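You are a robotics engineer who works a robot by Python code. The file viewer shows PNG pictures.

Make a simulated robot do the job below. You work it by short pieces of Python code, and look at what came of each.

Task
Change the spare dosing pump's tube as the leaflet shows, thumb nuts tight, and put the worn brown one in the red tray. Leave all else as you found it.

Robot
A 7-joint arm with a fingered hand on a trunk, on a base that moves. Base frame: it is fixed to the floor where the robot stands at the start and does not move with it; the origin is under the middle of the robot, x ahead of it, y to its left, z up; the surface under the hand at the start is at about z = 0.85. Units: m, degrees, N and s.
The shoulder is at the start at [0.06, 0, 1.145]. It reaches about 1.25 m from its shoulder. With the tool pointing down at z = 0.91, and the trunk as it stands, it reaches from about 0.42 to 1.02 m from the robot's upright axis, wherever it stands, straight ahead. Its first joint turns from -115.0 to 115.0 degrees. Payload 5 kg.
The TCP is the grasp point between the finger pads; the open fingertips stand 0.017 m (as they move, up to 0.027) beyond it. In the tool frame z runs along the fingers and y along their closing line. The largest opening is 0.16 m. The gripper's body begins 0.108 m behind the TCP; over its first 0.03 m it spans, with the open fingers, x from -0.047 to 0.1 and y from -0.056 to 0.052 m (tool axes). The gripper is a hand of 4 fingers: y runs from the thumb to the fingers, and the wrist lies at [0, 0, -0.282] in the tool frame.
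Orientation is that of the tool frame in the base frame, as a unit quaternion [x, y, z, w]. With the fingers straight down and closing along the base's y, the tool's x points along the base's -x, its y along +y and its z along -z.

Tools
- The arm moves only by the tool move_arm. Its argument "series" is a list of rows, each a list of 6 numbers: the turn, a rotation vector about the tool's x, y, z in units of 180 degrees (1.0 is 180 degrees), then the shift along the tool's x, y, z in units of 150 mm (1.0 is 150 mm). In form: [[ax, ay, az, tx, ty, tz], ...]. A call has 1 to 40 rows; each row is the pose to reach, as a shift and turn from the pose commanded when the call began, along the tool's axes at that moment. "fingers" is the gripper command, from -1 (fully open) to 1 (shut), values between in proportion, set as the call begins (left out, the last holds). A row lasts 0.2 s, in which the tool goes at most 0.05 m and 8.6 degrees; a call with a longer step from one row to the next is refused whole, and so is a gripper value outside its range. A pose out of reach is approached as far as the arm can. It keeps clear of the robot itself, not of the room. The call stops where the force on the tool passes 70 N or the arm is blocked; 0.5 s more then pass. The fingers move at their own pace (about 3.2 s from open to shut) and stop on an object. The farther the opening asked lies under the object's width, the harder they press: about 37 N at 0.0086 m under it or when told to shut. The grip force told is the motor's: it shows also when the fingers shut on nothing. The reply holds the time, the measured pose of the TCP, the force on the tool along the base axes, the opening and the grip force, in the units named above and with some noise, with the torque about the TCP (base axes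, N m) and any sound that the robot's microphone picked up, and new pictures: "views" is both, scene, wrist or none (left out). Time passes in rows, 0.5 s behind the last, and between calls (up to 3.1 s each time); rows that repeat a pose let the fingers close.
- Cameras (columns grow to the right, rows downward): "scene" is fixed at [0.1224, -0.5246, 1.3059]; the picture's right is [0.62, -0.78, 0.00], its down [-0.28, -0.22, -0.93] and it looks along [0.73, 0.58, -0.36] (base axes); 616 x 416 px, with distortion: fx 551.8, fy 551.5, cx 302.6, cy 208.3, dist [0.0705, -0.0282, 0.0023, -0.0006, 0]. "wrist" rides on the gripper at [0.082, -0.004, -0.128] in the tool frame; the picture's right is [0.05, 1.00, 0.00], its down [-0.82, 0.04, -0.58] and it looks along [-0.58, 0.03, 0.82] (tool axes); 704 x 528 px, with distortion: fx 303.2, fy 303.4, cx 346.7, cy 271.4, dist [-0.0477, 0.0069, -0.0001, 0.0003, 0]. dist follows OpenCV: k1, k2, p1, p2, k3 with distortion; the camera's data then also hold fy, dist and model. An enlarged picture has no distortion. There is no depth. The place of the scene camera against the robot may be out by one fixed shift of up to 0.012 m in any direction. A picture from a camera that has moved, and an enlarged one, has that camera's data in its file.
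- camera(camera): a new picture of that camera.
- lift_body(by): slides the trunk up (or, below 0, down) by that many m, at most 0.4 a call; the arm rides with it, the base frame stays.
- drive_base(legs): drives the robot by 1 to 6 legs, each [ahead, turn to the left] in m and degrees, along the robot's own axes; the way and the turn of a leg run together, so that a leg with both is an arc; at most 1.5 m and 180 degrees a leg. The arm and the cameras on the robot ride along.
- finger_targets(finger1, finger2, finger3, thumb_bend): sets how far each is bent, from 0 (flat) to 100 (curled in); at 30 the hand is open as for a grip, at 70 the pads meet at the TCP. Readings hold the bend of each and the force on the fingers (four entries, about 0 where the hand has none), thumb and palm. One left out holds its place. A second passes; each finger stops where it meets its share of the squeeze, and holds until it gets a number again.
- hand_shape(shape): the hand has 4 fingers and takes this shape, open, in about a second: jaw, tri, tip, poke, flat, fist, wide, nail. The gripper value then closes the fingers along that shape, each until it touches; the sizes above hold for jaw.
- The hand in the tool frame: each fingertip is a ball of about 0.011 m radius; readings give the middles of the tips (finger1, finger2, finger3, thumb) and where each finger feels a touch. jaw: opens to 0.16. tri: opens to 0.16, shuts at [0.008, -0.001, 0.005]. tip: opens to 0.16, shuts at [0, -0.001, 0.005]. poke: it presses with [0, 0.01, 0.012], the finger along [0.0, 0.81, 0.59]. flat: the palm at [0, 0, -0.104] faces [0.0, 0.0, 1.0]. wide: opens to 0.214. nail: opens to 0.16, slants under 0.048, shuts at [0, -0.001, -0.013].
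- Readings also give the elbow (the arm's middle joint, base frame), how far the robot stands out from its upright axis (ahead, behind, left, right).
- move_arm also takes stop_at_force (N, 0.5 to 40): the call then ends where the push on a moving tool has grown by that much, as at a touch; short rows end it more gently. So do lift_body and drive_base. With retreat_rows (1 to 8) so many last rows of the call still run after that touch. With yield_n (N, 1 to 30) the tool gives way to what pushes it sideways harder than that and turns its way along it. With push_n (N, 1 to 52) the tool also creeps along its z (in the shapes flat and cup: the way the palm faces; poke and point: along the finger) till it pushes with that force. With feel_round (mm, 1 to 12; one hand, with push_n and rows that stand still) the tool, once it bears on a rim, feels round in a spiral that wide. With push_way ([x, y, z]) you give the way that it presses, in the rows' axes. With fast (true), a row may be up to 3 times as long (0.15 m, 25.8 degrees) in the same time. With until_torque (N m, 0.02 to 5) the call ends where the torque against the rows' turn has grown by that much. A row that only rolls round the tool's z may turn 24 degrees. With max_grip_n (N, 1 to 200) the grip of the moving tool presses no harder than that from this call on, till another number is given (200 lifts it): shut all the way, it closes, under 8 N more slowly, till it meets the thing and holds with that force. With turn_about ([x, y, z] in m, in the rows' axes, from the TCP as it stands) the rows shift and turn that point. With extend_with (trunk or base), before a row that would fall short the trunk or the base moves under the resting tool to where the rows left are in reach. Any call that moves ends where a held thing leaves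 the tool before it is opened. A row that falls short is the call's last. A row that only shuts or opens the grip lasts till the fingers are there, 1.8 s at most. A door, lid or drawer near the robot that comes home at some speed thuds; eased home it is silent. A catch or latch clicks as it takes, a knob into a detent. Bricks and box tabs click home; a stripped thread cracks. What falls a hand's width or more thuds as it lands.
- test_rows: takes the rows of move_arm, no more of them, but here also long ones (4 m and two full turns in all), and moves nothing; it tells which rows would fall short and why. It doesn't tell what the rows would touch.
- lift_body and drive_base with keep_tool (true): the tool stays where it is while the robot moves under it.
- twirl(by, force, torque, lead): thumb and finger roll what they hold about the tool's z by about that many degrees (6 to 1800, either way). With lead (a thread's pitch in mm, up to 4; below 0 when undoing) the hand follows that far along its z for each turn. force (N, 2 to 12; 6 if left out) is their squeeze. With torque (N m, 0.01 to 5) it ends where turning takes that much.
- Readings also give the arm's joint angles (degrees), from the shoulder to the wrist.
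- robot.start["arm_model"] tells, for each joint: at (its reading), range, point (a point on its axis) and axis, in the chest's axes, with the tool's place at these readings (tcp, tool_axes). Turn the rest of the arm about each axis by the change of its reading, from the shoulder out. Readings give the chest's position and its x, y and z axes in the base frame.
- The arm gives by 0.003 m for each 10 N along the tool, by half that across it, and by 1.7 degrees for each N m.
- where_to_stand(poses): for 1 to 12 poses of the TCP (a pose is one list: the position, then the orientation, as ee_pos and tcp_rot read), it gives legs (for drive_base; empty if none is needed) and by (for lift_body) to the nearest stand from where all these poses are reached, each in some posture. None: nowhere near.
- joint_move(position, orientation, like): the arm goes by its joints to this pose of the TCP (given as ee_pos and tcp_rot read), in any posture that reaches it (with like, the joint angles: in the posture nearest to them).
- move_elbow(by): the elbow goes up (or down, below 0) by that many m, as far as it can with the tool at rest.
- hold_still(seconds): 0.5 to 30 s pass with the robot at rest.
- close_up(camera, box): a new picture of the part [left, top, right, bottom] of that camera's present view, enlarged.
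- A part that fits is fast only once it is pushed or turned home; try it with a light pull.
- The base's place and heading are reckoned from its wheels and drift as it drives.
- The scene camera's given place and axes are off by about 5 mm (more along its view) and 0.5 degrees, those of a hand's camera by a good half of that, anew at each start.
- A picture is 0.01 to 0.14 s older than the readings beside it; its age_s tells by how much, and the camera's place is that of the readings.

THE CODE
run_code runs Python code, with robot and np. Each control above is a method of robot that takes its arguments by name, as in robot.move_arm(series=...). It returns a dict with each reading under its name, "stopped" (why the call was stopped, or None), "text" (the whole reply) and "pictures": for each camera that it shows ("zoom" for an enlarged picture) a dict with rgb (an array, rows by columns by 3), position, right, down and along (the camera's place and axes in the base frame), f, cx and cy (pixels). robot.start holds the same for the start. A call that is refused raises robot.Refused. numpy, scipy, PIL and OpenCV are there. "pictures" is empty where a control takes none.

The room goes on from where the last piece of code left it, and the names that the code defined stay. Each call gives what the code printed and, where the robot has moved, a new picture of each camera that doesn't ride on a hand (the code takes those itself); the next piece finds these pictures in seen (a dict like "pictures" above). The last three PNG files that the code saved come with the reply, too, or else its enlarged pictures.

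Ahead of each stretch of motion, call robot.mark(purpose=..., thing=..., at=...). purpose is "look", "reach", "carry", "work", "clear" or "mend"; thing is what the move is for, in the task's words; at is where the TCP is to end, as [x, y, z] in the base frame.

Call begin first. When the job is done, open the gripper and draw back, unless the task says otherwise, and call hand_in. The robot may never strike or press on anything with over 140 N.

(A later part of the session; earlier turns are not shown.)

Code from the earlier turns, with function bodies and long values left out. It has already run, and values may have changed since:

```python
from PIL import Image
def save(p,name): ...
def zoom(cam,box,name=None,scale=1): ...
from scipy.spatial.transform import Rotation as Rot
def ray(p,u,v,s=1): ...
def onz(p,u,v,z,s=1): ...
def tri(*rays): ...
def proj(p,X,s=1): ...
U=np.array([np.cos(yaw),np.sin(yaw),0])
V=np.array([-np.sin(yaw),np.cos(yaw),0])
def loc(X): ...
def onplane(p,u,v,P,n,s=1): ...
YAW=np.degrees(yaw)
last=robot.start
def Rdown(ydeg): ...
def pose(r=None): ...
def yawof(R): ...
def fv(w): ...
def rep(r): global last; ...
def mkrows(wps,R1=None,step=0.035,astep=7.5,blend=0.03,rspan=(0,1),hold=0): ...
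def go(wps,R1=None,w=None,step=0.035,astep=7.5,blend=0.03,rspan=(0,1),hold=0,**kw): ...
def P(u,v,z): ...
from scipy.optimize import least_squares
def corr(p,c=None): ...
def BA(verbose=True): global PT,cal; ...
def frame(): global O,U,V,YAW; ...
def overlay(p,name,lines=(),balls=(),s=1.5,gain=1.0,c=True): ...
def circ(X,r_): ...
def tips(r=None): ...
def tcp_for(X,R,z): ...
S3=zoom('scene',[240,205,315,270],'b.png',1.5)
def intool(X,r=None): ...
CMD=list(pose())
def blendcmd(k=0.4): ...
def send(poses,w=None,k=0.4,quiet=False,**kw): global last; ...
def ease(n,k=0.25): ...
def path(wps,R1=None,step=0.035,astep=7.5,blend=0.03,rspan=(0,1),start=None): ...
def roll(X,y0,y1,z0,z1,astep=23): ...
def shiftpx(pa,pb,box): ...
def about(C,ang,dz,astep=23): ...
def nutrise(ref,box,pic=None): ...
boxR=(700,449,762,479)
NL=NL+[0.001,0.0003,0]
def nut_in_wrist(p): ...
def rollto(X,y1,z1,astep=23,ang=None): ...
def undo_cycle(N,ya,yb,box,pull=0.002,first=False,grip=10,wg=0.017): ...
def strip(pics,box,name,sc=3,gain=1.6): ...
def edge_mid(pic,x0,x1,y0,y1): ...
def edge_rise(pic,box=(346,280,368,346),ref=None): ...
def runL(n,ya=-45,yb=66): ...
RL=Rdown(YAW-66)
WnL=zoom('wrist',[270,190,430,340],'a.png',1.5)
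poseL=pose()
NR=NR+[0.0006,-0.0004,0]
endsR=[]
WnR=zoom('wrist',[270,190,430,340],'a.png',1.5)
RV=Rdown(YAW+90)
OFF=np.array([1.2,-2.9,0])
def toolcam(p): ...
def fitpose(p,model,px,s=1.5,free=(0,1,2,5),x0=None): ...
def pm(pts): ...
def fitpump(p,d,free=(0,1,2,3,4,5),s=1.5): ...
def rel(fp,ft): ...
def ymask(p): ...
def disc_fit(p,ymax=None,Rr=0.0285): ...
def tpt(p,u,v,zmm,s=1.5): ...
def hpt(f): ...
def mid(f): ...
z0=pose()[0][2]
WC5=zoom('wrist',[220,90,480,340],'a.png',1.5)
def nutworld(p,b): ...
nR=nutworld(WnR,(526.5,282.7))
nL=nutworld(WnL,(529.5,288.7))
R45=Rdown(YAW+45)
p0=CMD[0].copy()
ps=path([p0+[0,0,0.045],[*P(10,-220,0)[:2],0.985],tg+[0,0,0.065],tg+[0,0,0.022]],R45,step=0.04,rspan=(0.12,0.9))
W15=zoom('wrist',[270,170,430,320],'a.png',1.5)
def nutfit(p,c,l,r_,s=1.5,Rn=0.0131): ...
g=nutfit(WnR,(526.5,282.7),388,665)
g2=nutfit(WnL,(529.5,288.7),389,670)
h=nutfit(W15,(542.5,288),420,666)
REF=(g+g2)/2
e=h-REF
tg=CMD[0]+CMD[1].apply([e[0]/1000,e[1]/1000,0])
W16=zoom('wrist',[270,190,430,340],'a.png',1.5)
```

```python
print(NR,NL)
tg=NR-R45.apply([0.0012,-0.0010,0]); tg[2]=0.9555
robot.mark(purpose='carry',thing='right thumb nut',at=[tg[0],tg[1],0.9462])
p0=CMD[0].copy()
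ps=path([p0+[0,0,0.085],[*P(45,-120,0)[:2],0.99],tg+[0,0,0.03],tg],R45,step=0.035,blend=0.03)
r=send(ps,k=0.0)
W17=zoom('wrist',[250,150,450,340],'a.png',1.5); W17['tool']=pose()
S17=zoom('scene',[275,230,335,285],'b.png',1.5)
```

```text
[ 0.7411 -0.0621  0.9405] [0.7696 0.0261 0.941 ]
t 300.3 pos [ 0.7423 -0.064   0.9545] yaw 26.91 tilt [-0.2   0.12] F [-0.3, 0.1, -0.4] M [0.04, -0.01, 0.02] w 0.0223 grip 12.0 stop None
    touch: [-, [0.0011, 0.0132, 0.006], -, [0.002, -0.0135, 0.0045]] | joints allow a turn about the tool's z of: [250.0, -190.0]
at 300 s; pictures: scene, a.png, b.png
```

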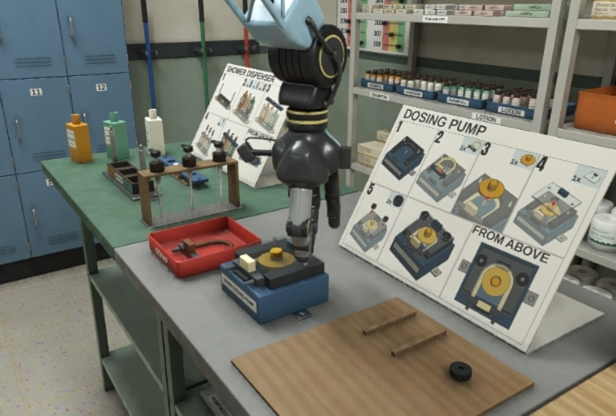

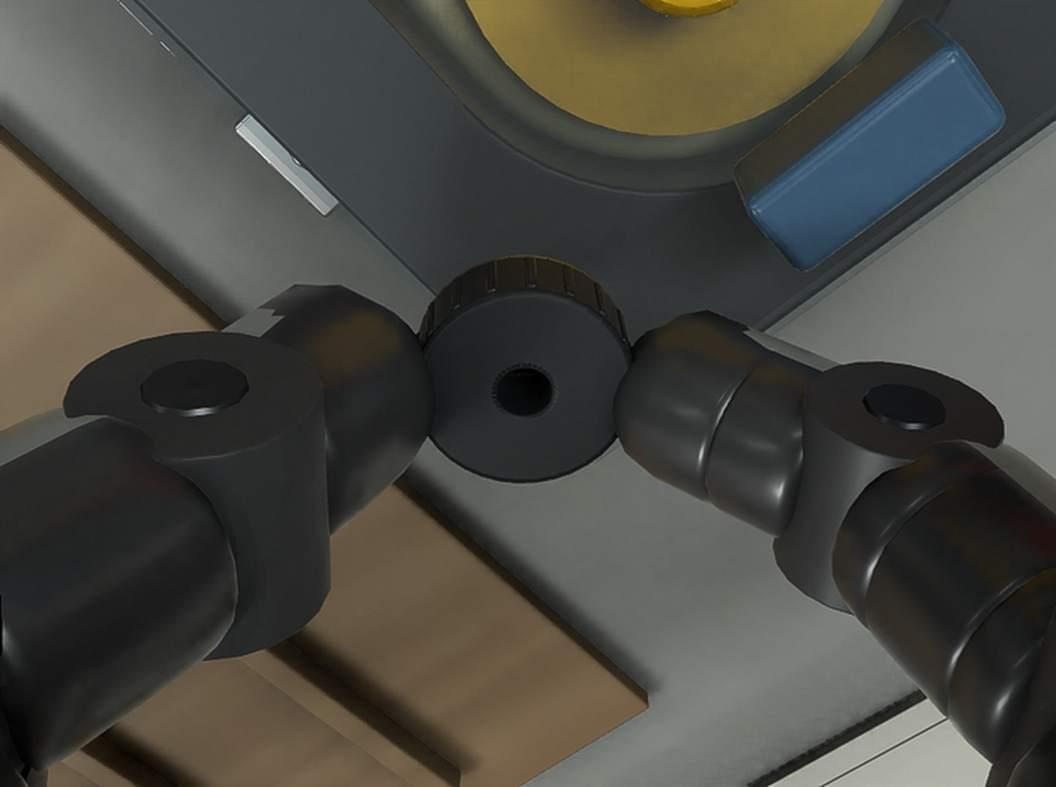

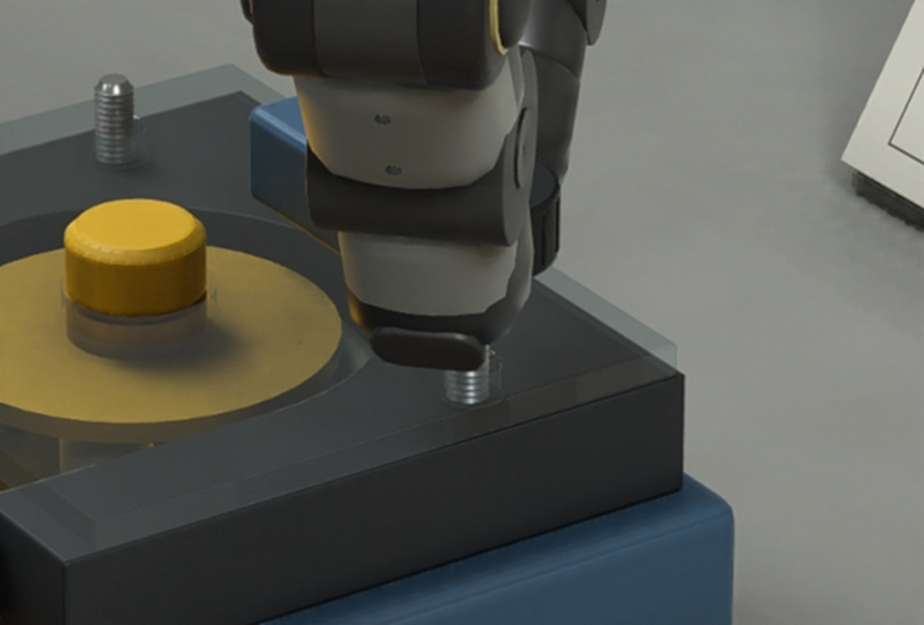

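```python
def fitmix(p,pts=(),arcs=(),s=1.5,x0=(0,0,20,0),zprior=None):
    t=toolcam(p)
    def T(x): 
        Rm=Rot.from_euler('z',x[3],degrees=True); return Rm,np.array(x[:3])
    def res(x):
        Rm,o=T(x); out=[]
        for m,q in pts: out+=list((proj(t,(Rm.apply(pm([m])[0])+o)/1000,s)-q)/2)
        for (cu,cv,cz,rad),qs in arcs:
            c=Rm.apply(pm([(cu,cv,cz)])[0])+o
            for q in qs:
                oo,d=ray(t,*q,s); X=(oo+d*(c[2]/1000-oo[2])/d[2])*1000; out.append((np.linalg.norm((X-c)[:2])-rad)/0.3)
        if zprior: out.append((x[2]-zprior[0])/zprior[1])
        return np.array(out)
    so=least_squares(res,x0); Rm,o=T(so.x)
    return (lambda m: Rm.apply(pm([m])[0])+o),so.x.round(2),so.fun.round(1)
f,x,rs=fitmix(W17,pts=[((71.6,-14,18.6),(748,205)),((71.6,14,18.6),(953,48)),((83.6,14,18.6),(1005,118)),((83.6,-14,18.6),(803,271)),((196,-118,-62.6),(647,697))],
  arcs=[((44.8,0,-2.5,28.3),[(467,0),(520,76),(600,123),(670,136),(760,118),(840,66)]),((44.6,0,0,35.4),[(465,110),(520,155),(600,187),(680,193)])],x0=(80,0,33,45))
print(x,rs); st=f((69,-46.1,13)); nt=tpt(W17,524.5,390,2.0); print('stud',st,'nut',nt,'nut-stud',nt-st)
S17c=corr(S17); S3c=corr(S3)
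def side(pc,u,v,C,s=1.5):
    o,d=ray(pc,u,v,s); n=np.array([d[1],-d[0]]); n/=np.linalg.norm(n); return float(n@(o[:2]-C[:2]))*1000, n
print('edge now',side(S17c,560,225,PT['nutR']),'edge seated',side(S3c,817,495,PT['nutR']),'stud',side(S17c,467,392,PT['nutR']))
```

```text
[ 82.2  -18.12  35.23 -44.84] [-1.1 -0.1 -0.6 -1.7  0.3  3.2 -0.2  1.3  1.4  1.5  0.7  0.  -1.  -0.2
  0.7  1.7  1.8  1.5  0.6 -0. ]
stud [ 0.7656 -2.1567 22.2295] nut [ 3.0937 -3.1359  2.    ] nut-stud [  2.3281  -0.9792 -20.2295]
edge now (12.402268713387988, array([ 0.5993, -0.8005])) edge seated (13.628659844518973, array([ 0.5981, -0.8015])) stud (0.0002216588084733827, array([ 0.6123, -0.7907]))
at 300 s; pictures: none, as the robot has not moved
```

```python
tg=CMD[0]+CMD[1].apply([-0.0015,0.0009,0]); z0=pose()[0][2]; tg[2]=CMD[0][2]-0.0125; cz0=CMD[0][2]
r=send(path([tg+[0,0,0.0105],tg],R45,step=0.002,blend=0.001),stop_at_force=3,k=0.0)
print('sank',z0-pose()[0][2])
W18=zoom('wrist',[270,190,430,340],'a.png',1.5); W18['tool']=pose(); print(nut_in_wrist(W18))
S18=zoom('scene',[240,205,315,270],'b.png',1.5)
strip([S3,endsR[-2],S18],(745,400,840,600),'c.png')
```

```text
t 302.6 pos [ 0.7426 -0.064   0.946 ] yaw 26.91 tilt [-0.04  0.16] F [-0.6, 0.3, 0.6] M [-0.02, -0.04, 0.04] w 0.0223 grip 12.2 stop stopped in row 9: the force on the tool changed by as much as was asked; the commanded pose now lies on the row's line, as far along as the tool got
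    touch: [-, [0.0012, 0.0124, 0.0056], -, [0.0018, -0.0152, 0.0036]] | joints allow a turn about the tool's z of: [250.0, -190.0] | stopped in row 9: the force on the tool changed by as much as was asked; the commanded pose now lies on the row's line, as far along as the tool got
sank 0.008500000000000063
(np.float64(519.0), np.float64(284.25), np.float64(75.0))
at 303 s; pictures: scene, a.png, b.png, c.png
```

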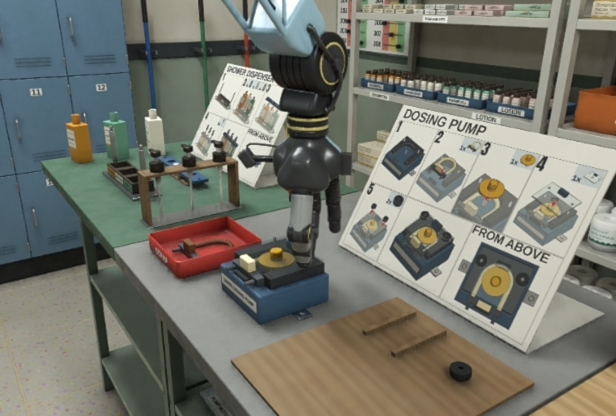

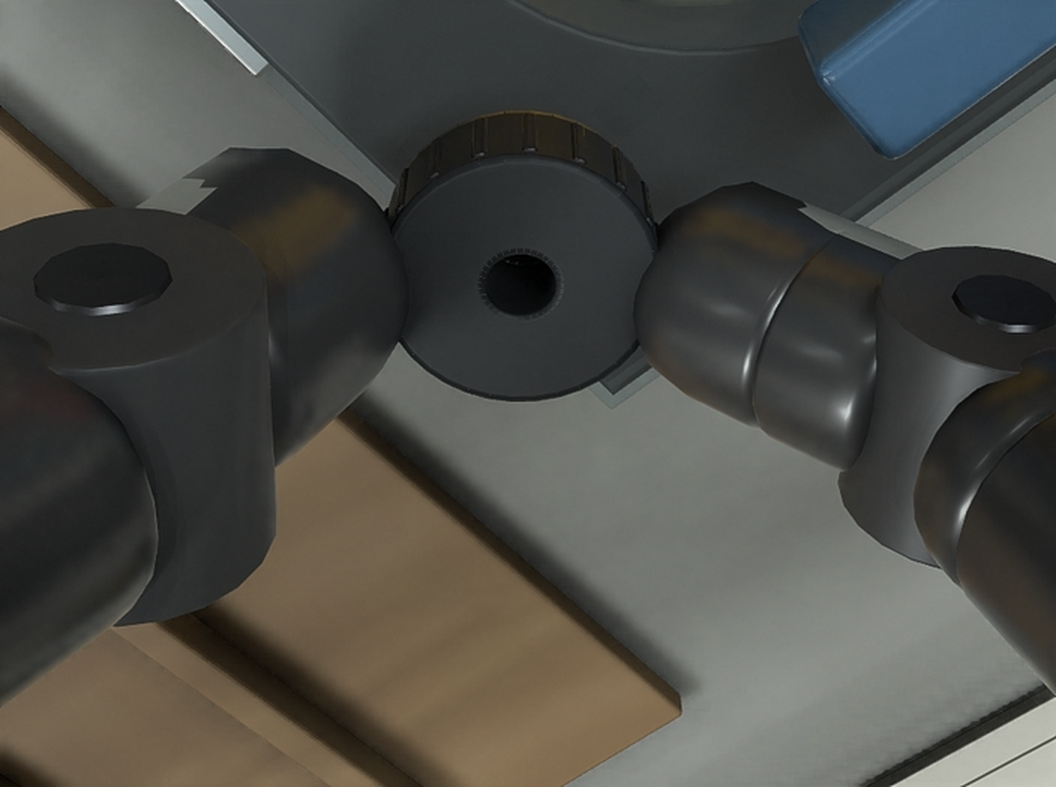

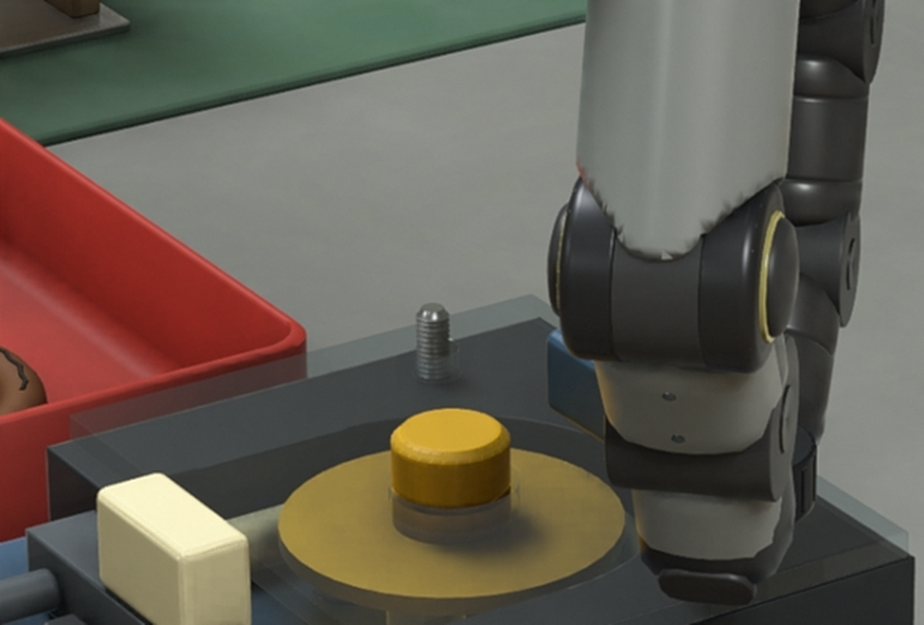

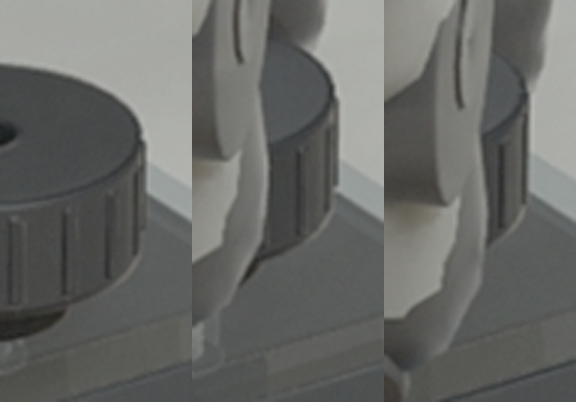

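```python
robot.mark(purpose='work',thing='right thumb nut',at=list(CMD[0]-[0,0,0.004]))
Cc=CMD[0]+CMD[1].apply([0.0012,-0.0012,0]); zc=CMD[0][2]
r=send(about(Cc,-111,-0.0012,astep=16),k=0.0,until_torque=0.15)
S19=zoom('scene',[240,205,315,270],'b.png',1.5); print(nutrise(S3,boxR,S19))
W19=zoom('wrist',[270,190,430,340],'a.png',1.5); W19['tool']=pose(); print(nut_in_wrist(W19))
```

```text
t 304.8 pos [ 0.7393 -0.0635  0.945 ] yaw -84.27 tilt [ 0.13 -0.22] F [-2.4, 0.4, 2.1] M [-0.03, -0.01, 0.02] w 0.0219 grip 11.3 stop None
    touch: [-, [0.0027, 0.0118, 0.0062], -, [0.0014, -0.0151, 0.0041]] | joints allow a turn about the tool's z of: [140.0, -300.0]
(3.9252336448598135, 0.0, 0.92)
(np.float64(519.75), np.float64(289.5), np.float64(73.5))
at 305 s; pictures: scene, b.png, a.png
```

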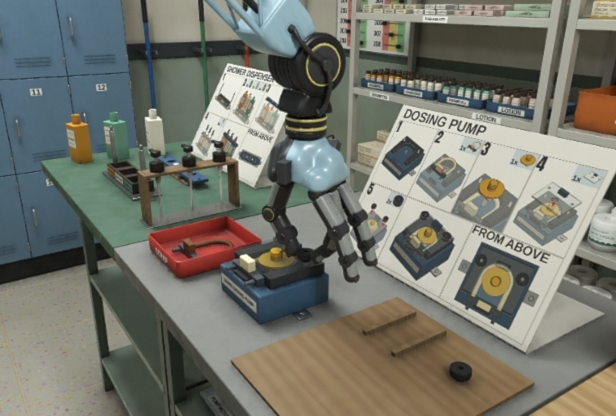

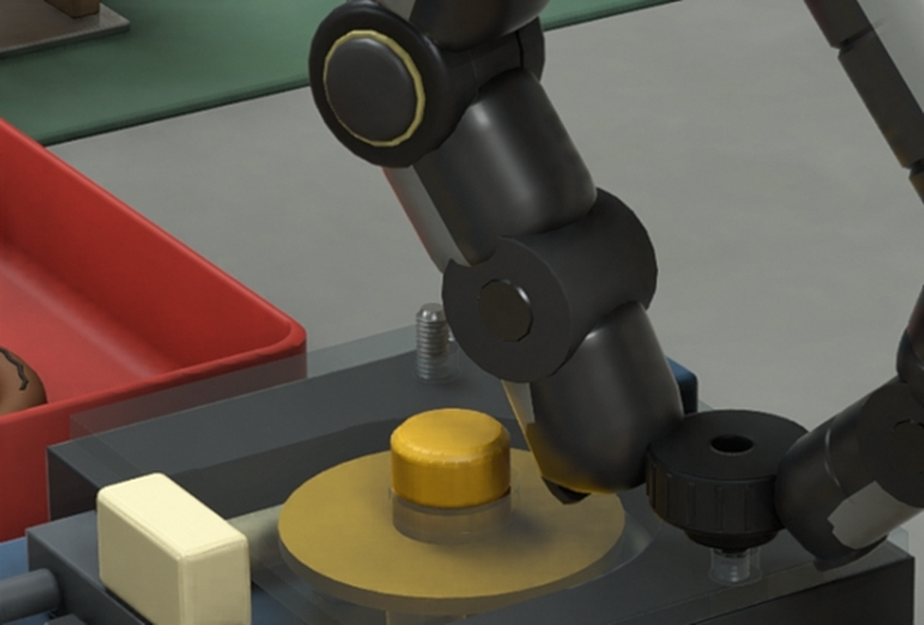

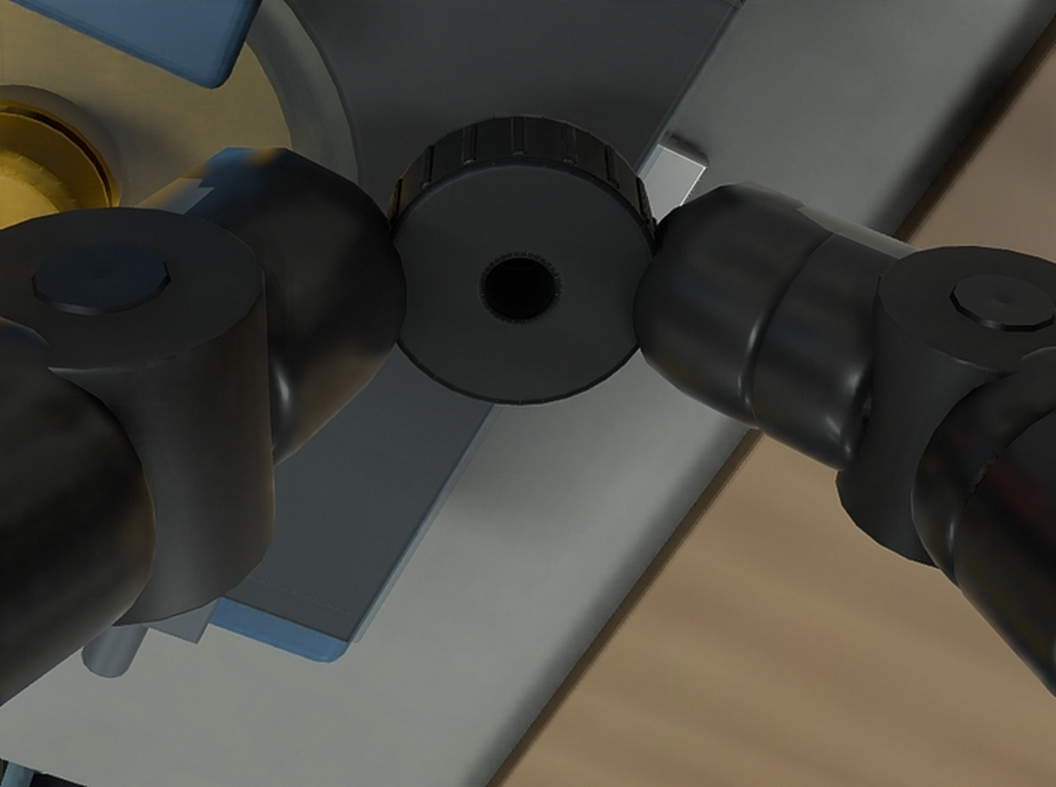

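```python
def do_cycle(C,ya,yb,box,h,scale,zoff,grip=11,wg=0.017,ut=None,astep=23):
    z=max(zoff+h*scale/1000+0.0006,zoff+0.0012)
    send([tuple(CMD)]+rollto(C,ya,z),w=0.032,quiet=True,k=0.0)
    Wn=zoom('wrist',[270,190,430,340]); b=nut_in_wrist(Wn)
    kw={} if ut is None else dict(until_torque=ut)
    send([tuple(CMD)]+about(C,yb-ya,-0.0005,astep=astep),w=wg,max_grip_n=grip,quiet=True,k=0.0,**kw)
    pic=zoom('scene',[240,205,315,270]); hh=nutrise(S3,box,pic)
    print('t',last['time_s'],'rise %.2f dx %.1f q %.2f'%hh,'bore',b and np.round(b[:2]),'pos',pose()[0],'yaw %.1f'%(yawof(pose()[1])-YAW),'F',last['contact_force'],'Mz',last['moment'][2],'w',last['width'],'touch',last.get('touch') and [last['touch'][1],last['touch'][3]],last['stopped'], [l for l in last['text'].split('\n') if 'sound' in l or 'heard' in l])
    return hh[0],pic
h=3.93; zoffR=0.9423
for i in range(5):
    h2,pic=do_cycle(Cc,YAW+45,YAW-66,boxR,h,0.947,zoffR)
    if h-h2<0.15 or last['stopped']: h=h2; print('check'); break
    h=h2
Image.fromarray(pic['rgb']).resize((924,625)).save('b.png')
```

```text
t 310.0 rise 3.64 dx 0.0 q 0.93 bore [516. 290.] pos [ 0.7415 -0.0644  0.9448] yaw -66.3 F [-4.2, 1.5, -0.3] Mz 0.02 w 0.0225 touch [[-0.0002, 0.0116, 0.0056], [-0.0006, -0.0135, 0.004]] None []
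t 316.2 rise 3.27 dx 0.0 q 0.91 bore [518. 293.] pos [ 0.7416 -0.0639  0.9452] yaw -66.5 F [-3.4, 0.0, -0.4] Mz 0.06 w 0.0229 touch [[-0.0008, 0.0126, 0.0067], [0.0012, -0.0139, 0.0036]] None []
t 321.4 rise 2.99 dx 0.0 q 0.93 bore [517. 292.] pos [ 0.7407 -0.0641  0.9439] yaw -66.1 F [-1.5, 0.2, 1.2] Mz 0.01 w 0.022 touch [[0.0009, 0.0131, 0.0059], [-0.0011, -0.0144, 0.0034]] None []
t 326.7 rise 2.71 dx 0.0 q 0.92 bore [522. 297.] pos [ 0.7412 -0.0648  0.9442] yaw -66.2 F [-1.2, 0.4, 2.0] Mz 0.0 w 0.0219 touch [[-0.0003, 0.0124, 0.0067], [0.0001, -0.0143, 0.0042]] None []
t 332.0 rise 2.34 dx -0.5 q 0.92 bore [524. 302.] pos [ 0.7409 -0.0634  0.9442] yaw -66.3 F [0.5, 1.1, 0.1] Mz -0.01 w 0.023 touch [[-0.0007, 0.0132, 0.0059], [0.0011, -0.0138, 0.0042]] None []
at 332 s; pictures: scene, b.png
```

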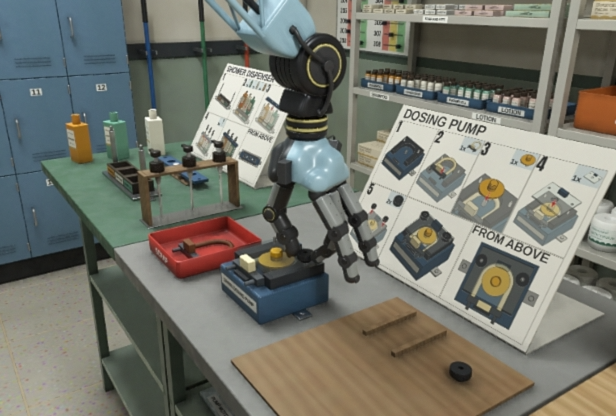

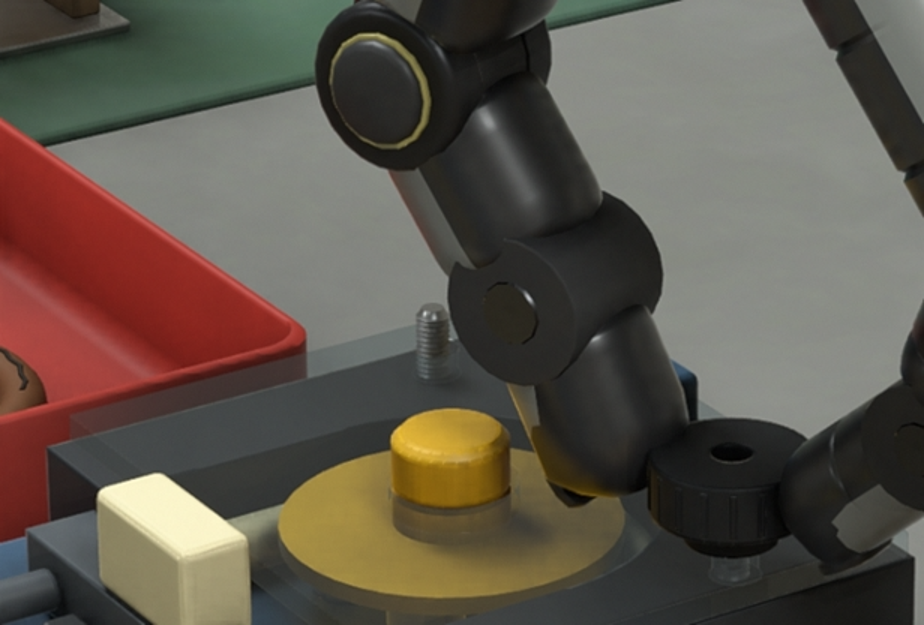

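```python
for i in range(9):
    near=h<0.55
    h2,pic=do_cycle(Cc,YAW+45,YAW-66,boxR,h,0.947,zoffR,ut=0.12 if near else None,astep=14 if near else 23,grip=14 if near else 11)
    if h-h2<0.15 or last['stopped']: h=h2; print('check'); break
    h=h2
Image.fromarray(pic['rgb']).resize((924,625)).save('b.png')
W20=zoom('wrist',[270,190,430,340],'a.png',1.5)
```

```text
t 337.3 rise 2.06 dx 0.0 q 0.92 bore [520. 302.] pos [ 0.7407 -0.0644  0.943 ] yaw -66.2 F [-0.9, 0.8, 0.8] Mz 0.01 w 0.0225 touch [[0.0011, 0.0126, 0.0063], [-0.0012, -0.0142, 0.0039]] None []
t 342.6 rise 1.68 dx 0.0 q 0.93 bore [519. 297.] pos [ 0.7413 -0.0639  0.9433] yaw -66.2 F [-0.7, 0.3, -0.6] Mz 0.03 w 0.0227 touch [[0.0004, 0.012, 0.0065], [-0.0004, -0.0139, 0.0048]] None []
t 348.0 rise 1.40 dx 0.0 q 0.91 bore [522. 296.] pos [ 0.7399 -0.0642  0.9421] yaw -66.2 F [0.9, 0.7, 0.7] Mz -0.03 w 0.0236 touch [[-0.0015, 0.0126, 0.0059], [0.0015, -0.0143, 0.0037]] None []
t 353.5 rise 1.03 dx -0.5 q 0.92 bore [519. 301.] pos [ 0.7416 -0.0646  0.9423] yaw -66.3 F [0.7, 0.7, -0.3] Mz 0.01 w 0.0229 touch [[0.001, 0.0128, 0.0059], [-0.0013, -0.0134, 0.0042]] None []
t 358.8 rise 0.75 dx -0.5 q 0.92 bore [516. 300.] pos [ 0.7411 -0.0643  0.9427] yaw -66.1 F [1.3, 0.6, 0.4] Mz 0.06 w 0.0223 touch [[0.0, 0.0131, 0.0053], [-0.0006, -0.0139, 0.0038]] None []
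t 364.0 rise 0.47 dx -0.5 q 0.92 bore [520. 302.] pos [ 0.7416 -0.0642  0.9417] yaw -66.3 F [1.7, 1.2, 0.6] Mz 0.05 w 0.0228 touch [[-0.0015, 0.0128, 0.006], [0.0015, -0.014, 0.0038]] None []
t 370.4 rise 0.09 dx -0.5 q 0.93 bore [525. 302.] pos [ 0.7411 -0.0637  0.9422] yaw -65.9 F [2.6, 1.9, 0.3] Mz 0.03 w 0.0229 touch [[0.0003, 0.0134, 0.006], [-0.0007, -0.0141, 0.0041]] None []
t 376.3 rise -0.09 dx -0.5 q 0.92 bore [526. 300.] pos [ 0.7399 -0.064   0.9409] yaw -65.9 F [-2.6, 1.5, 1.0] Mz 0.13 w 0.0236 touch [[0.0012, 0.0131, 0.0049], [0.0015, -0.0138, 0.0042]] None []
t 381.8 rise -0.19 dx 0.0 q 0.94 bore [526. 301.] pos [ 0.7411 -0.0633  0.9429] yaw 5.0 F [-0.9, -1.4, 0.7] Mz 0.06 w 0.0225 touch [[-0.0012, 0.0127, 0.0054], [0.0012, -0.0126, 0.0047]] stopped in row 6: the torque grew by the amount asked; the commanded pose is now the measured one []
check
at 382 s; pictures: scene, b.png, a.png
```

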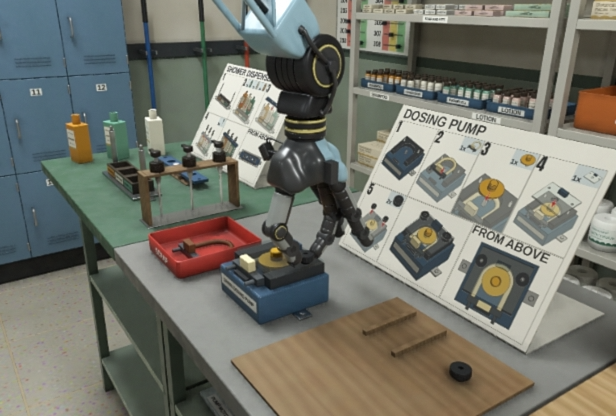

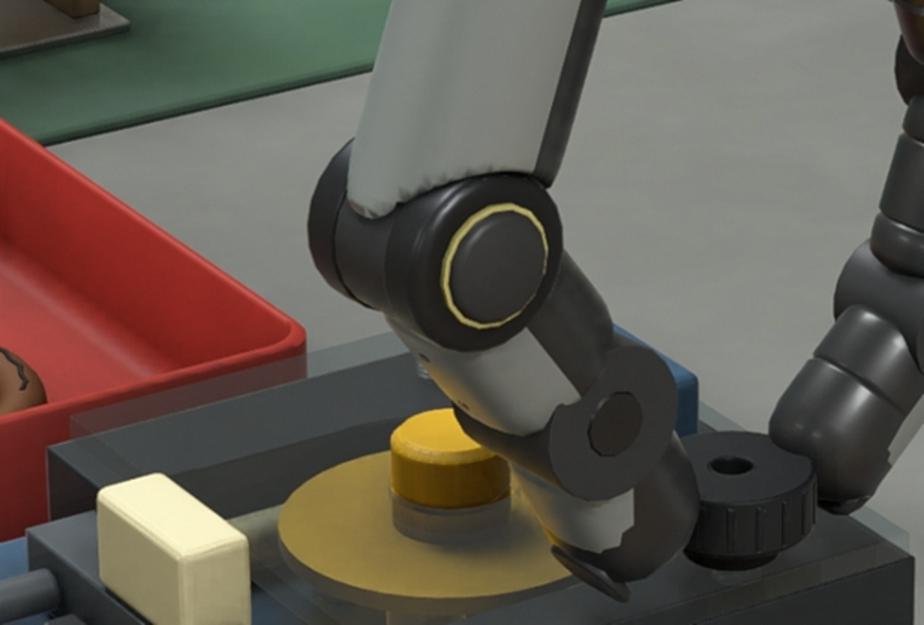

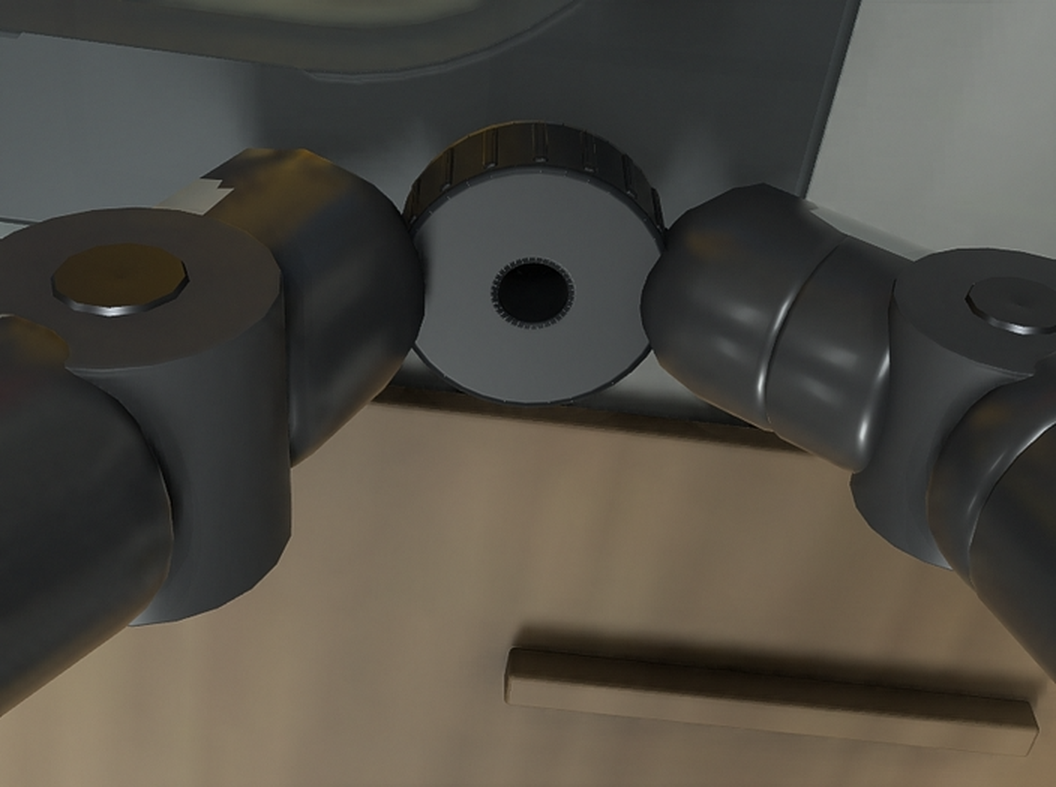

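```python
C2=CMD[0]+CMD[1].apply([0.0003,-0.0003,0]); yb=yawof(CMD[1])
ps=about(C2,-24,0,astep=2.5)
r=send([tuple(CMD)]+ps,w=0.014,max_grip_n=22,k=0.0,until_torque=0.2)
print('turned',yawof(pose()[1])-yb)
W21=zoom('wrist',[270,190,430,340],'a.png',1.5)
S21=zoom('scene',[240,205,315,270],'b.png',1.5); print(nutrise(S3,boxR,S21))
```

```text
t 383.6 pos [ 0.7411 -0.0633  0.943 ] yaw -18.96 tilt [-0.15 -0.39] F [-0.3, 0.2, -0.2] M [0.03, 0.05, 0.27] w 0.0225 grip 22.2 stop stopped in row 6: the torque grew by the amount asked; the commanded pose is now the measured one
    touch: [-, [-0.0011, 0.0142, 0.0052], -, [0.0005, -0.0121, 0.0055]] | joints allow a turn about the tool's z of: [200.0, -230.0] | stopped in row 6: the torque grew by the amount asked; the commanded pose is now the measured one
turned -5.801641804308858
(-0.28037383177570097, 0.0, 0.94)
at 384 s; pictures: scene, a.png, b.png
```

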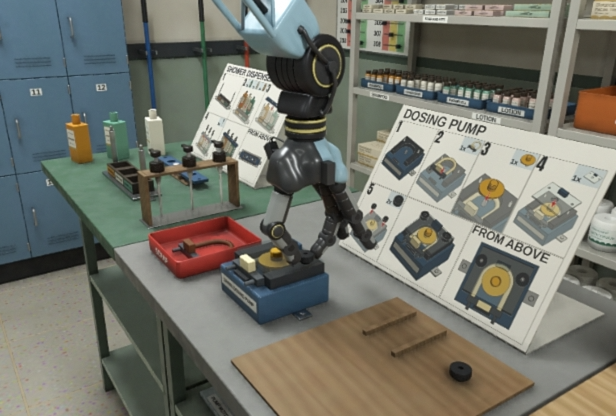

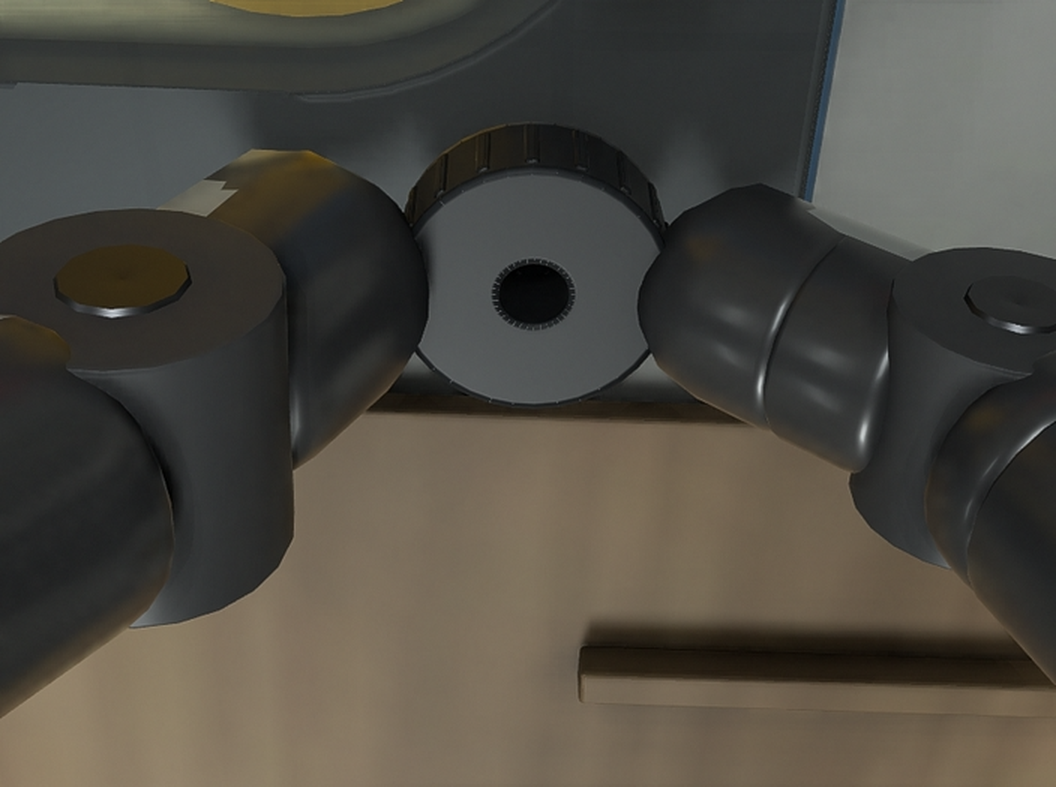

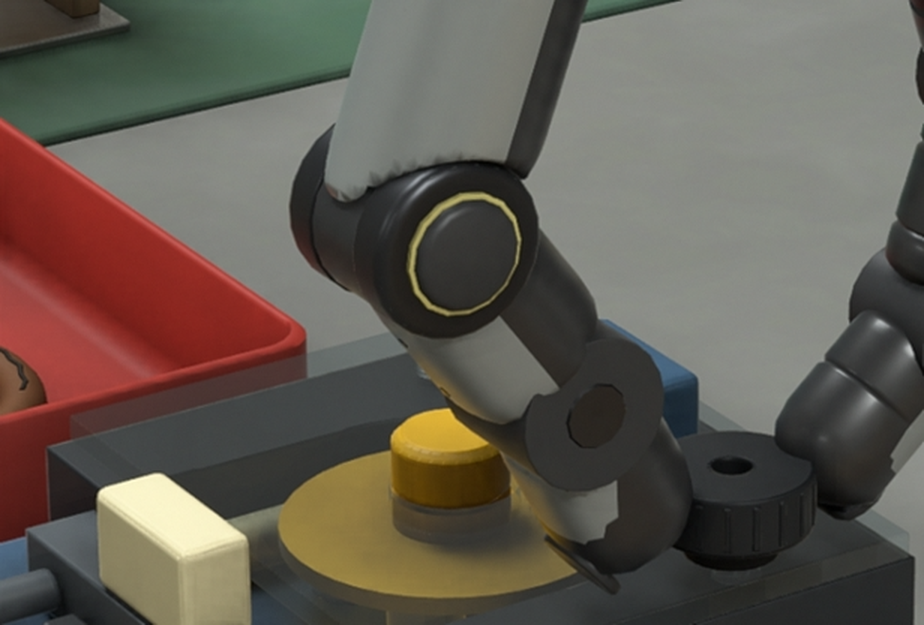

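```python
robot.mark(purpose='clear',thing='right thumb nut',at=list(CMD[0]+[0,0,0.04]))
r=send([tuple(CMD)],w=0.034,k=0.0)
tg=tcp_for(nL,RL,0.8765)
robot.mark(purpose='reach',thing='left thumb nut',at=list(tg))
p0=CMD[0].copy()
ps=path([p0+[0,0,0.042],[*P(110,-220,0)[:2],0.98],tg+[0,0,0.065],tg+[0,0,0.022]],RL,step=0.04,rspan=(0.1,0.8))
r=send(ps,k=0.0)
W22=zoom('wrist',[270,170,430,320],'a.png',1.5); W22['tool']=pose()
S22=zoom('scene',[240,205,315,270],'b.png',1.5)
print(nut_in_wrist(W22),nutrise(S3,boxR,S22))
```

```text
t 385.1 pos [ 0.7413 -0.0632  0.9429] yaw -19.38 tilt [-0.12 -0.23] F [0.0, -0.2, -0.2] M [0.01, -0.02, 0.02] w 0.0342 grip 0.1 stop None
    mean force: [-0.4, -0.01, 0.38] | joints allow a turn about the tool's z of: [200.0, -230.0]
t 388.9 pos [ 0.7069 -0.3359  0.8976] yaw -84.84 tilt [0.11 0.12] F [-0.3, 0.1, 0.5] M [0.05, -0.01, 0.02] w 0.0342 grip 0.2 stop None
    joints allow a turn about the tool's z of: [160.0, -270.0]
(np.float64(535.5), np.float64(254.25), np.float64(72.0)) (-0.09345794392523366, 0.0, 0.92)
at 389 s; pictures: scene, a.png, b.png
```

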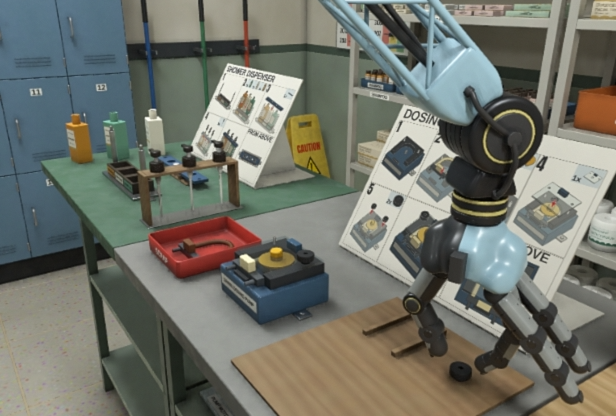

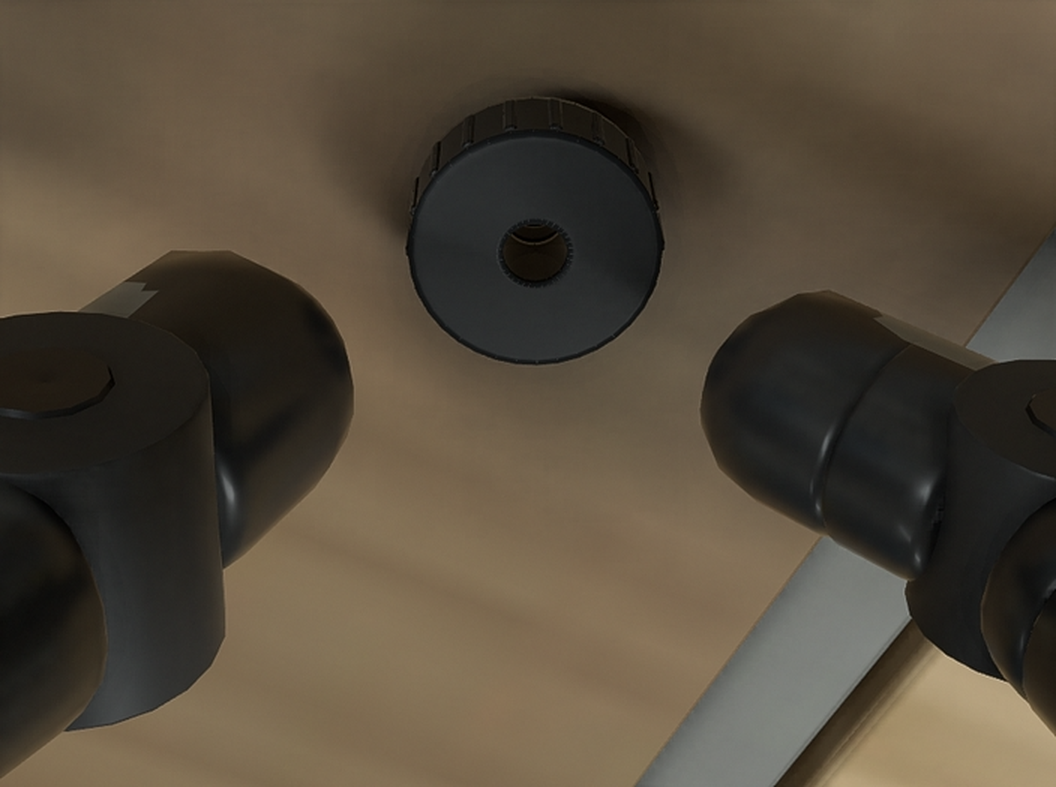

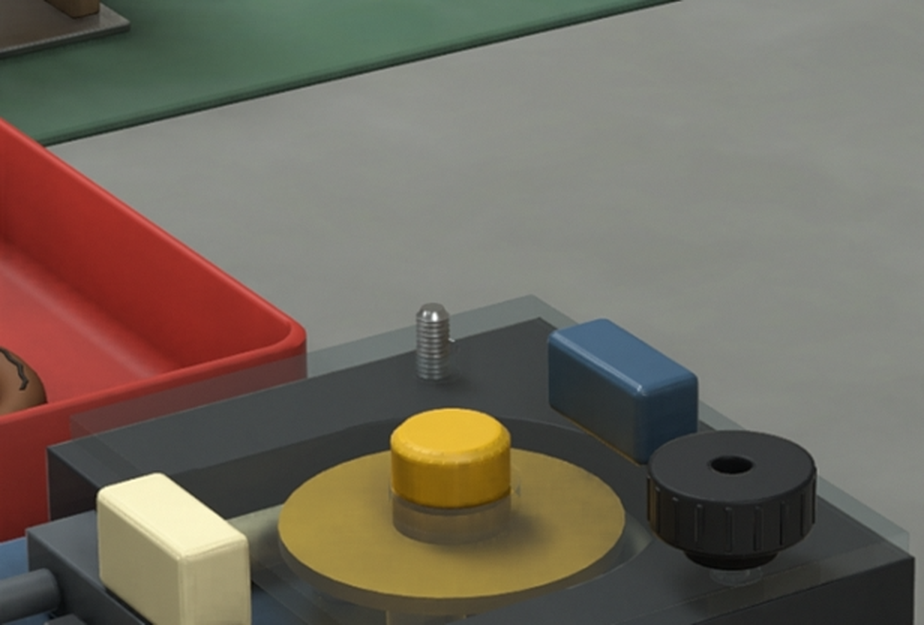

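```python
h_=nutfit(W22,(535.5,254),407,663); e=h_-REF+np.array([0.6,0,0]); print(h_,e)
tg=CMD[0]+CMD[1].apply([e[0]/1000,e[1]/1000,0]); tg[2]=CMD[0][2]-np.clip(e[2],19,23)/1000
print(tg,poseL[0])
r=send(path([tg+[0,0,0.014],tg],RL,step=0.007,blend=0.006),stop_at_force=2.5,k=0.0)
r=send([tuple(CMD)],w=0.017,max_grip_n=12,k=0.0)
print(last['finger forces'],last['fingertips'])
W23=zoom('wrist',[270,190,430,340],'a.png',1.5); W23['tool']=pose(); print(nut_in_wrist(W23))
S23=zoom('scene',[420,320,500,390],'c.png',1.5)
```

```text
[ 5.21 -3.09 22.93] [ 4.725 -0.205 20.27 ]
[ 0.7139 -0.3343  0.8782] [ 0.7096 -0.3346  0.8751]
t 390.3 pos [ 0.712 -0.335  0.878] yaw -84.84 tilt [0.11 0.01] F [-0.7, 0.6, -0.5] M [0.02, -0.01, 0.01] w 0.0342 grip 0.1 stop None
    joints allow a turn about the tool's z of: [160.0, -270.0]
t 391.6 pos [ 0.7113 -0.3335  0.8775] yaw -84.84 tilt [0.23 0.01] F [0.2, 1.2, 1.0] M [0.03, 0.0, 0.03] w 0.0237 grip 12.1 stop None
    mean force: [-0.22, -0.06, 0.09] | touch: [-, [-0.0007, 0.0119, 0.0061], -, [-0.0001, -0.0144, 0.0068]] | joints allow a turn about the tool's z of: [160.0, -270.0]
[0.0, 9.6, 0.0, 0.0, 9.3, 0.1] [[0.0298, 0.1128, -0.0061], [0.0002, 0.0195, 0.0047], [-0.0305, 0.1132, -0.0053], [-0.0005, -0.0239, 0.0043]]
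(np.float64(521.25), np.float64(288.75), np.float64(76.5))
at 392 s; pictures: scene, a.png, c.png
```

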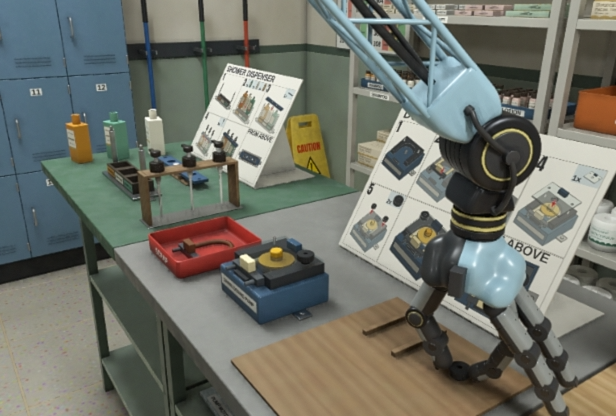

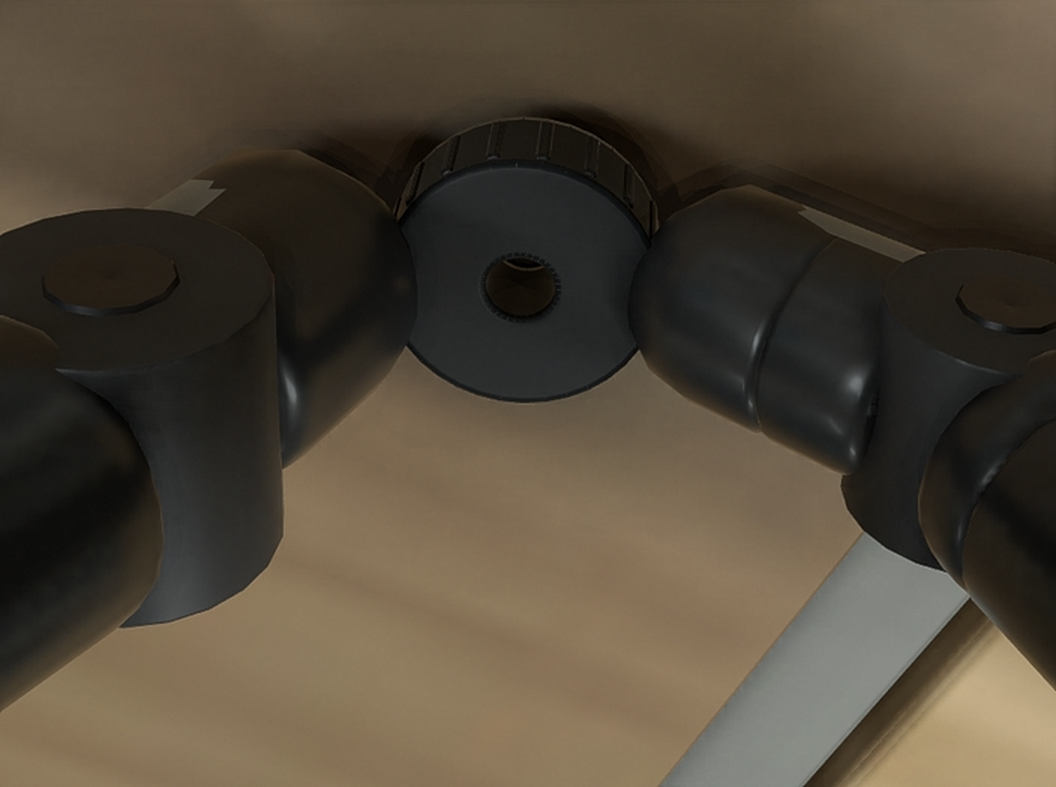

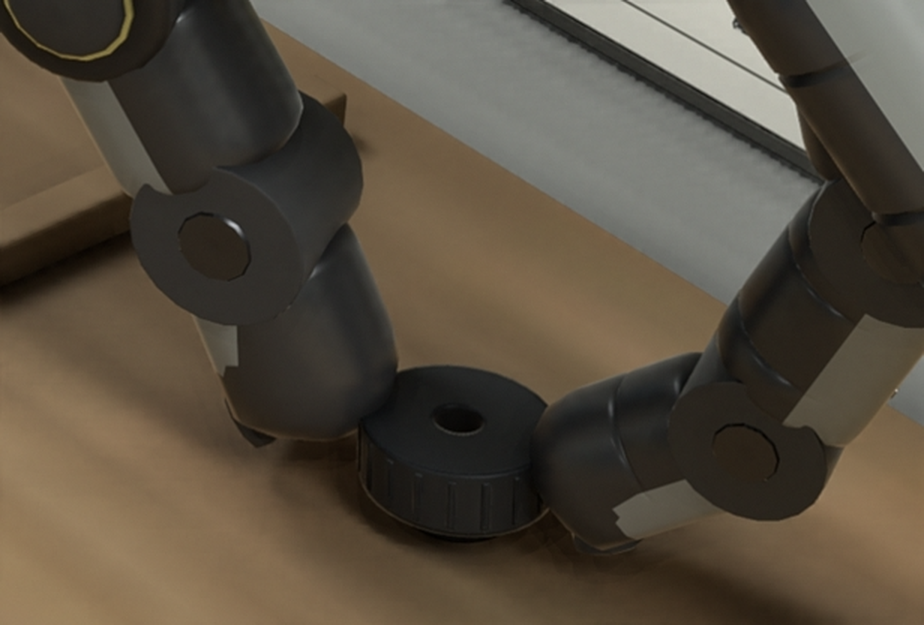

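```python
R66=Rdown(YAW+66)
tg=NL+[0.0003,0,0]-R66.apply([0,-0.0012,0]); tg[2]=0.9578
robot.mark(purpose='carry',thing='left thumb nut',at=[tg[0],tg[1],0.948])
p0=CMD[0].copy()
ps=path([p0+[0,0,0.06],[*P(80,-170,0)[:2],0.995],tg+[0,0,0.035],tg],R66,step=0.035,astep=8.3,blend=0.035,rspan=(0.12,0.9))
print(len(ps))
r=send(ps,k=0.0)
W24=zoom('wrist',[230,130,470,360],'a.png',1.5); W24['tool']=pose()
S24=zoom('scene',[240,205,315,270],'b.png',1.5)
```

```text
28
t 397.7 pos [0.7718 0.0257 0.9577] yaw 47.55 tilt [-0.04 -0.11] F [1.0, -0.8, -0.7] M [-0.02, -0.01, 0.0] w 0.0232 grip 11.9 stop None
    touch: [-, [0.0007, 0.0124, 0.005], -, [-0.0004, -0.0143, 0.0077]] | joints allow a turn about the tool's z of: [260.0, -170.0]
at 398 s; pictures: scene, a.png, b.png
```

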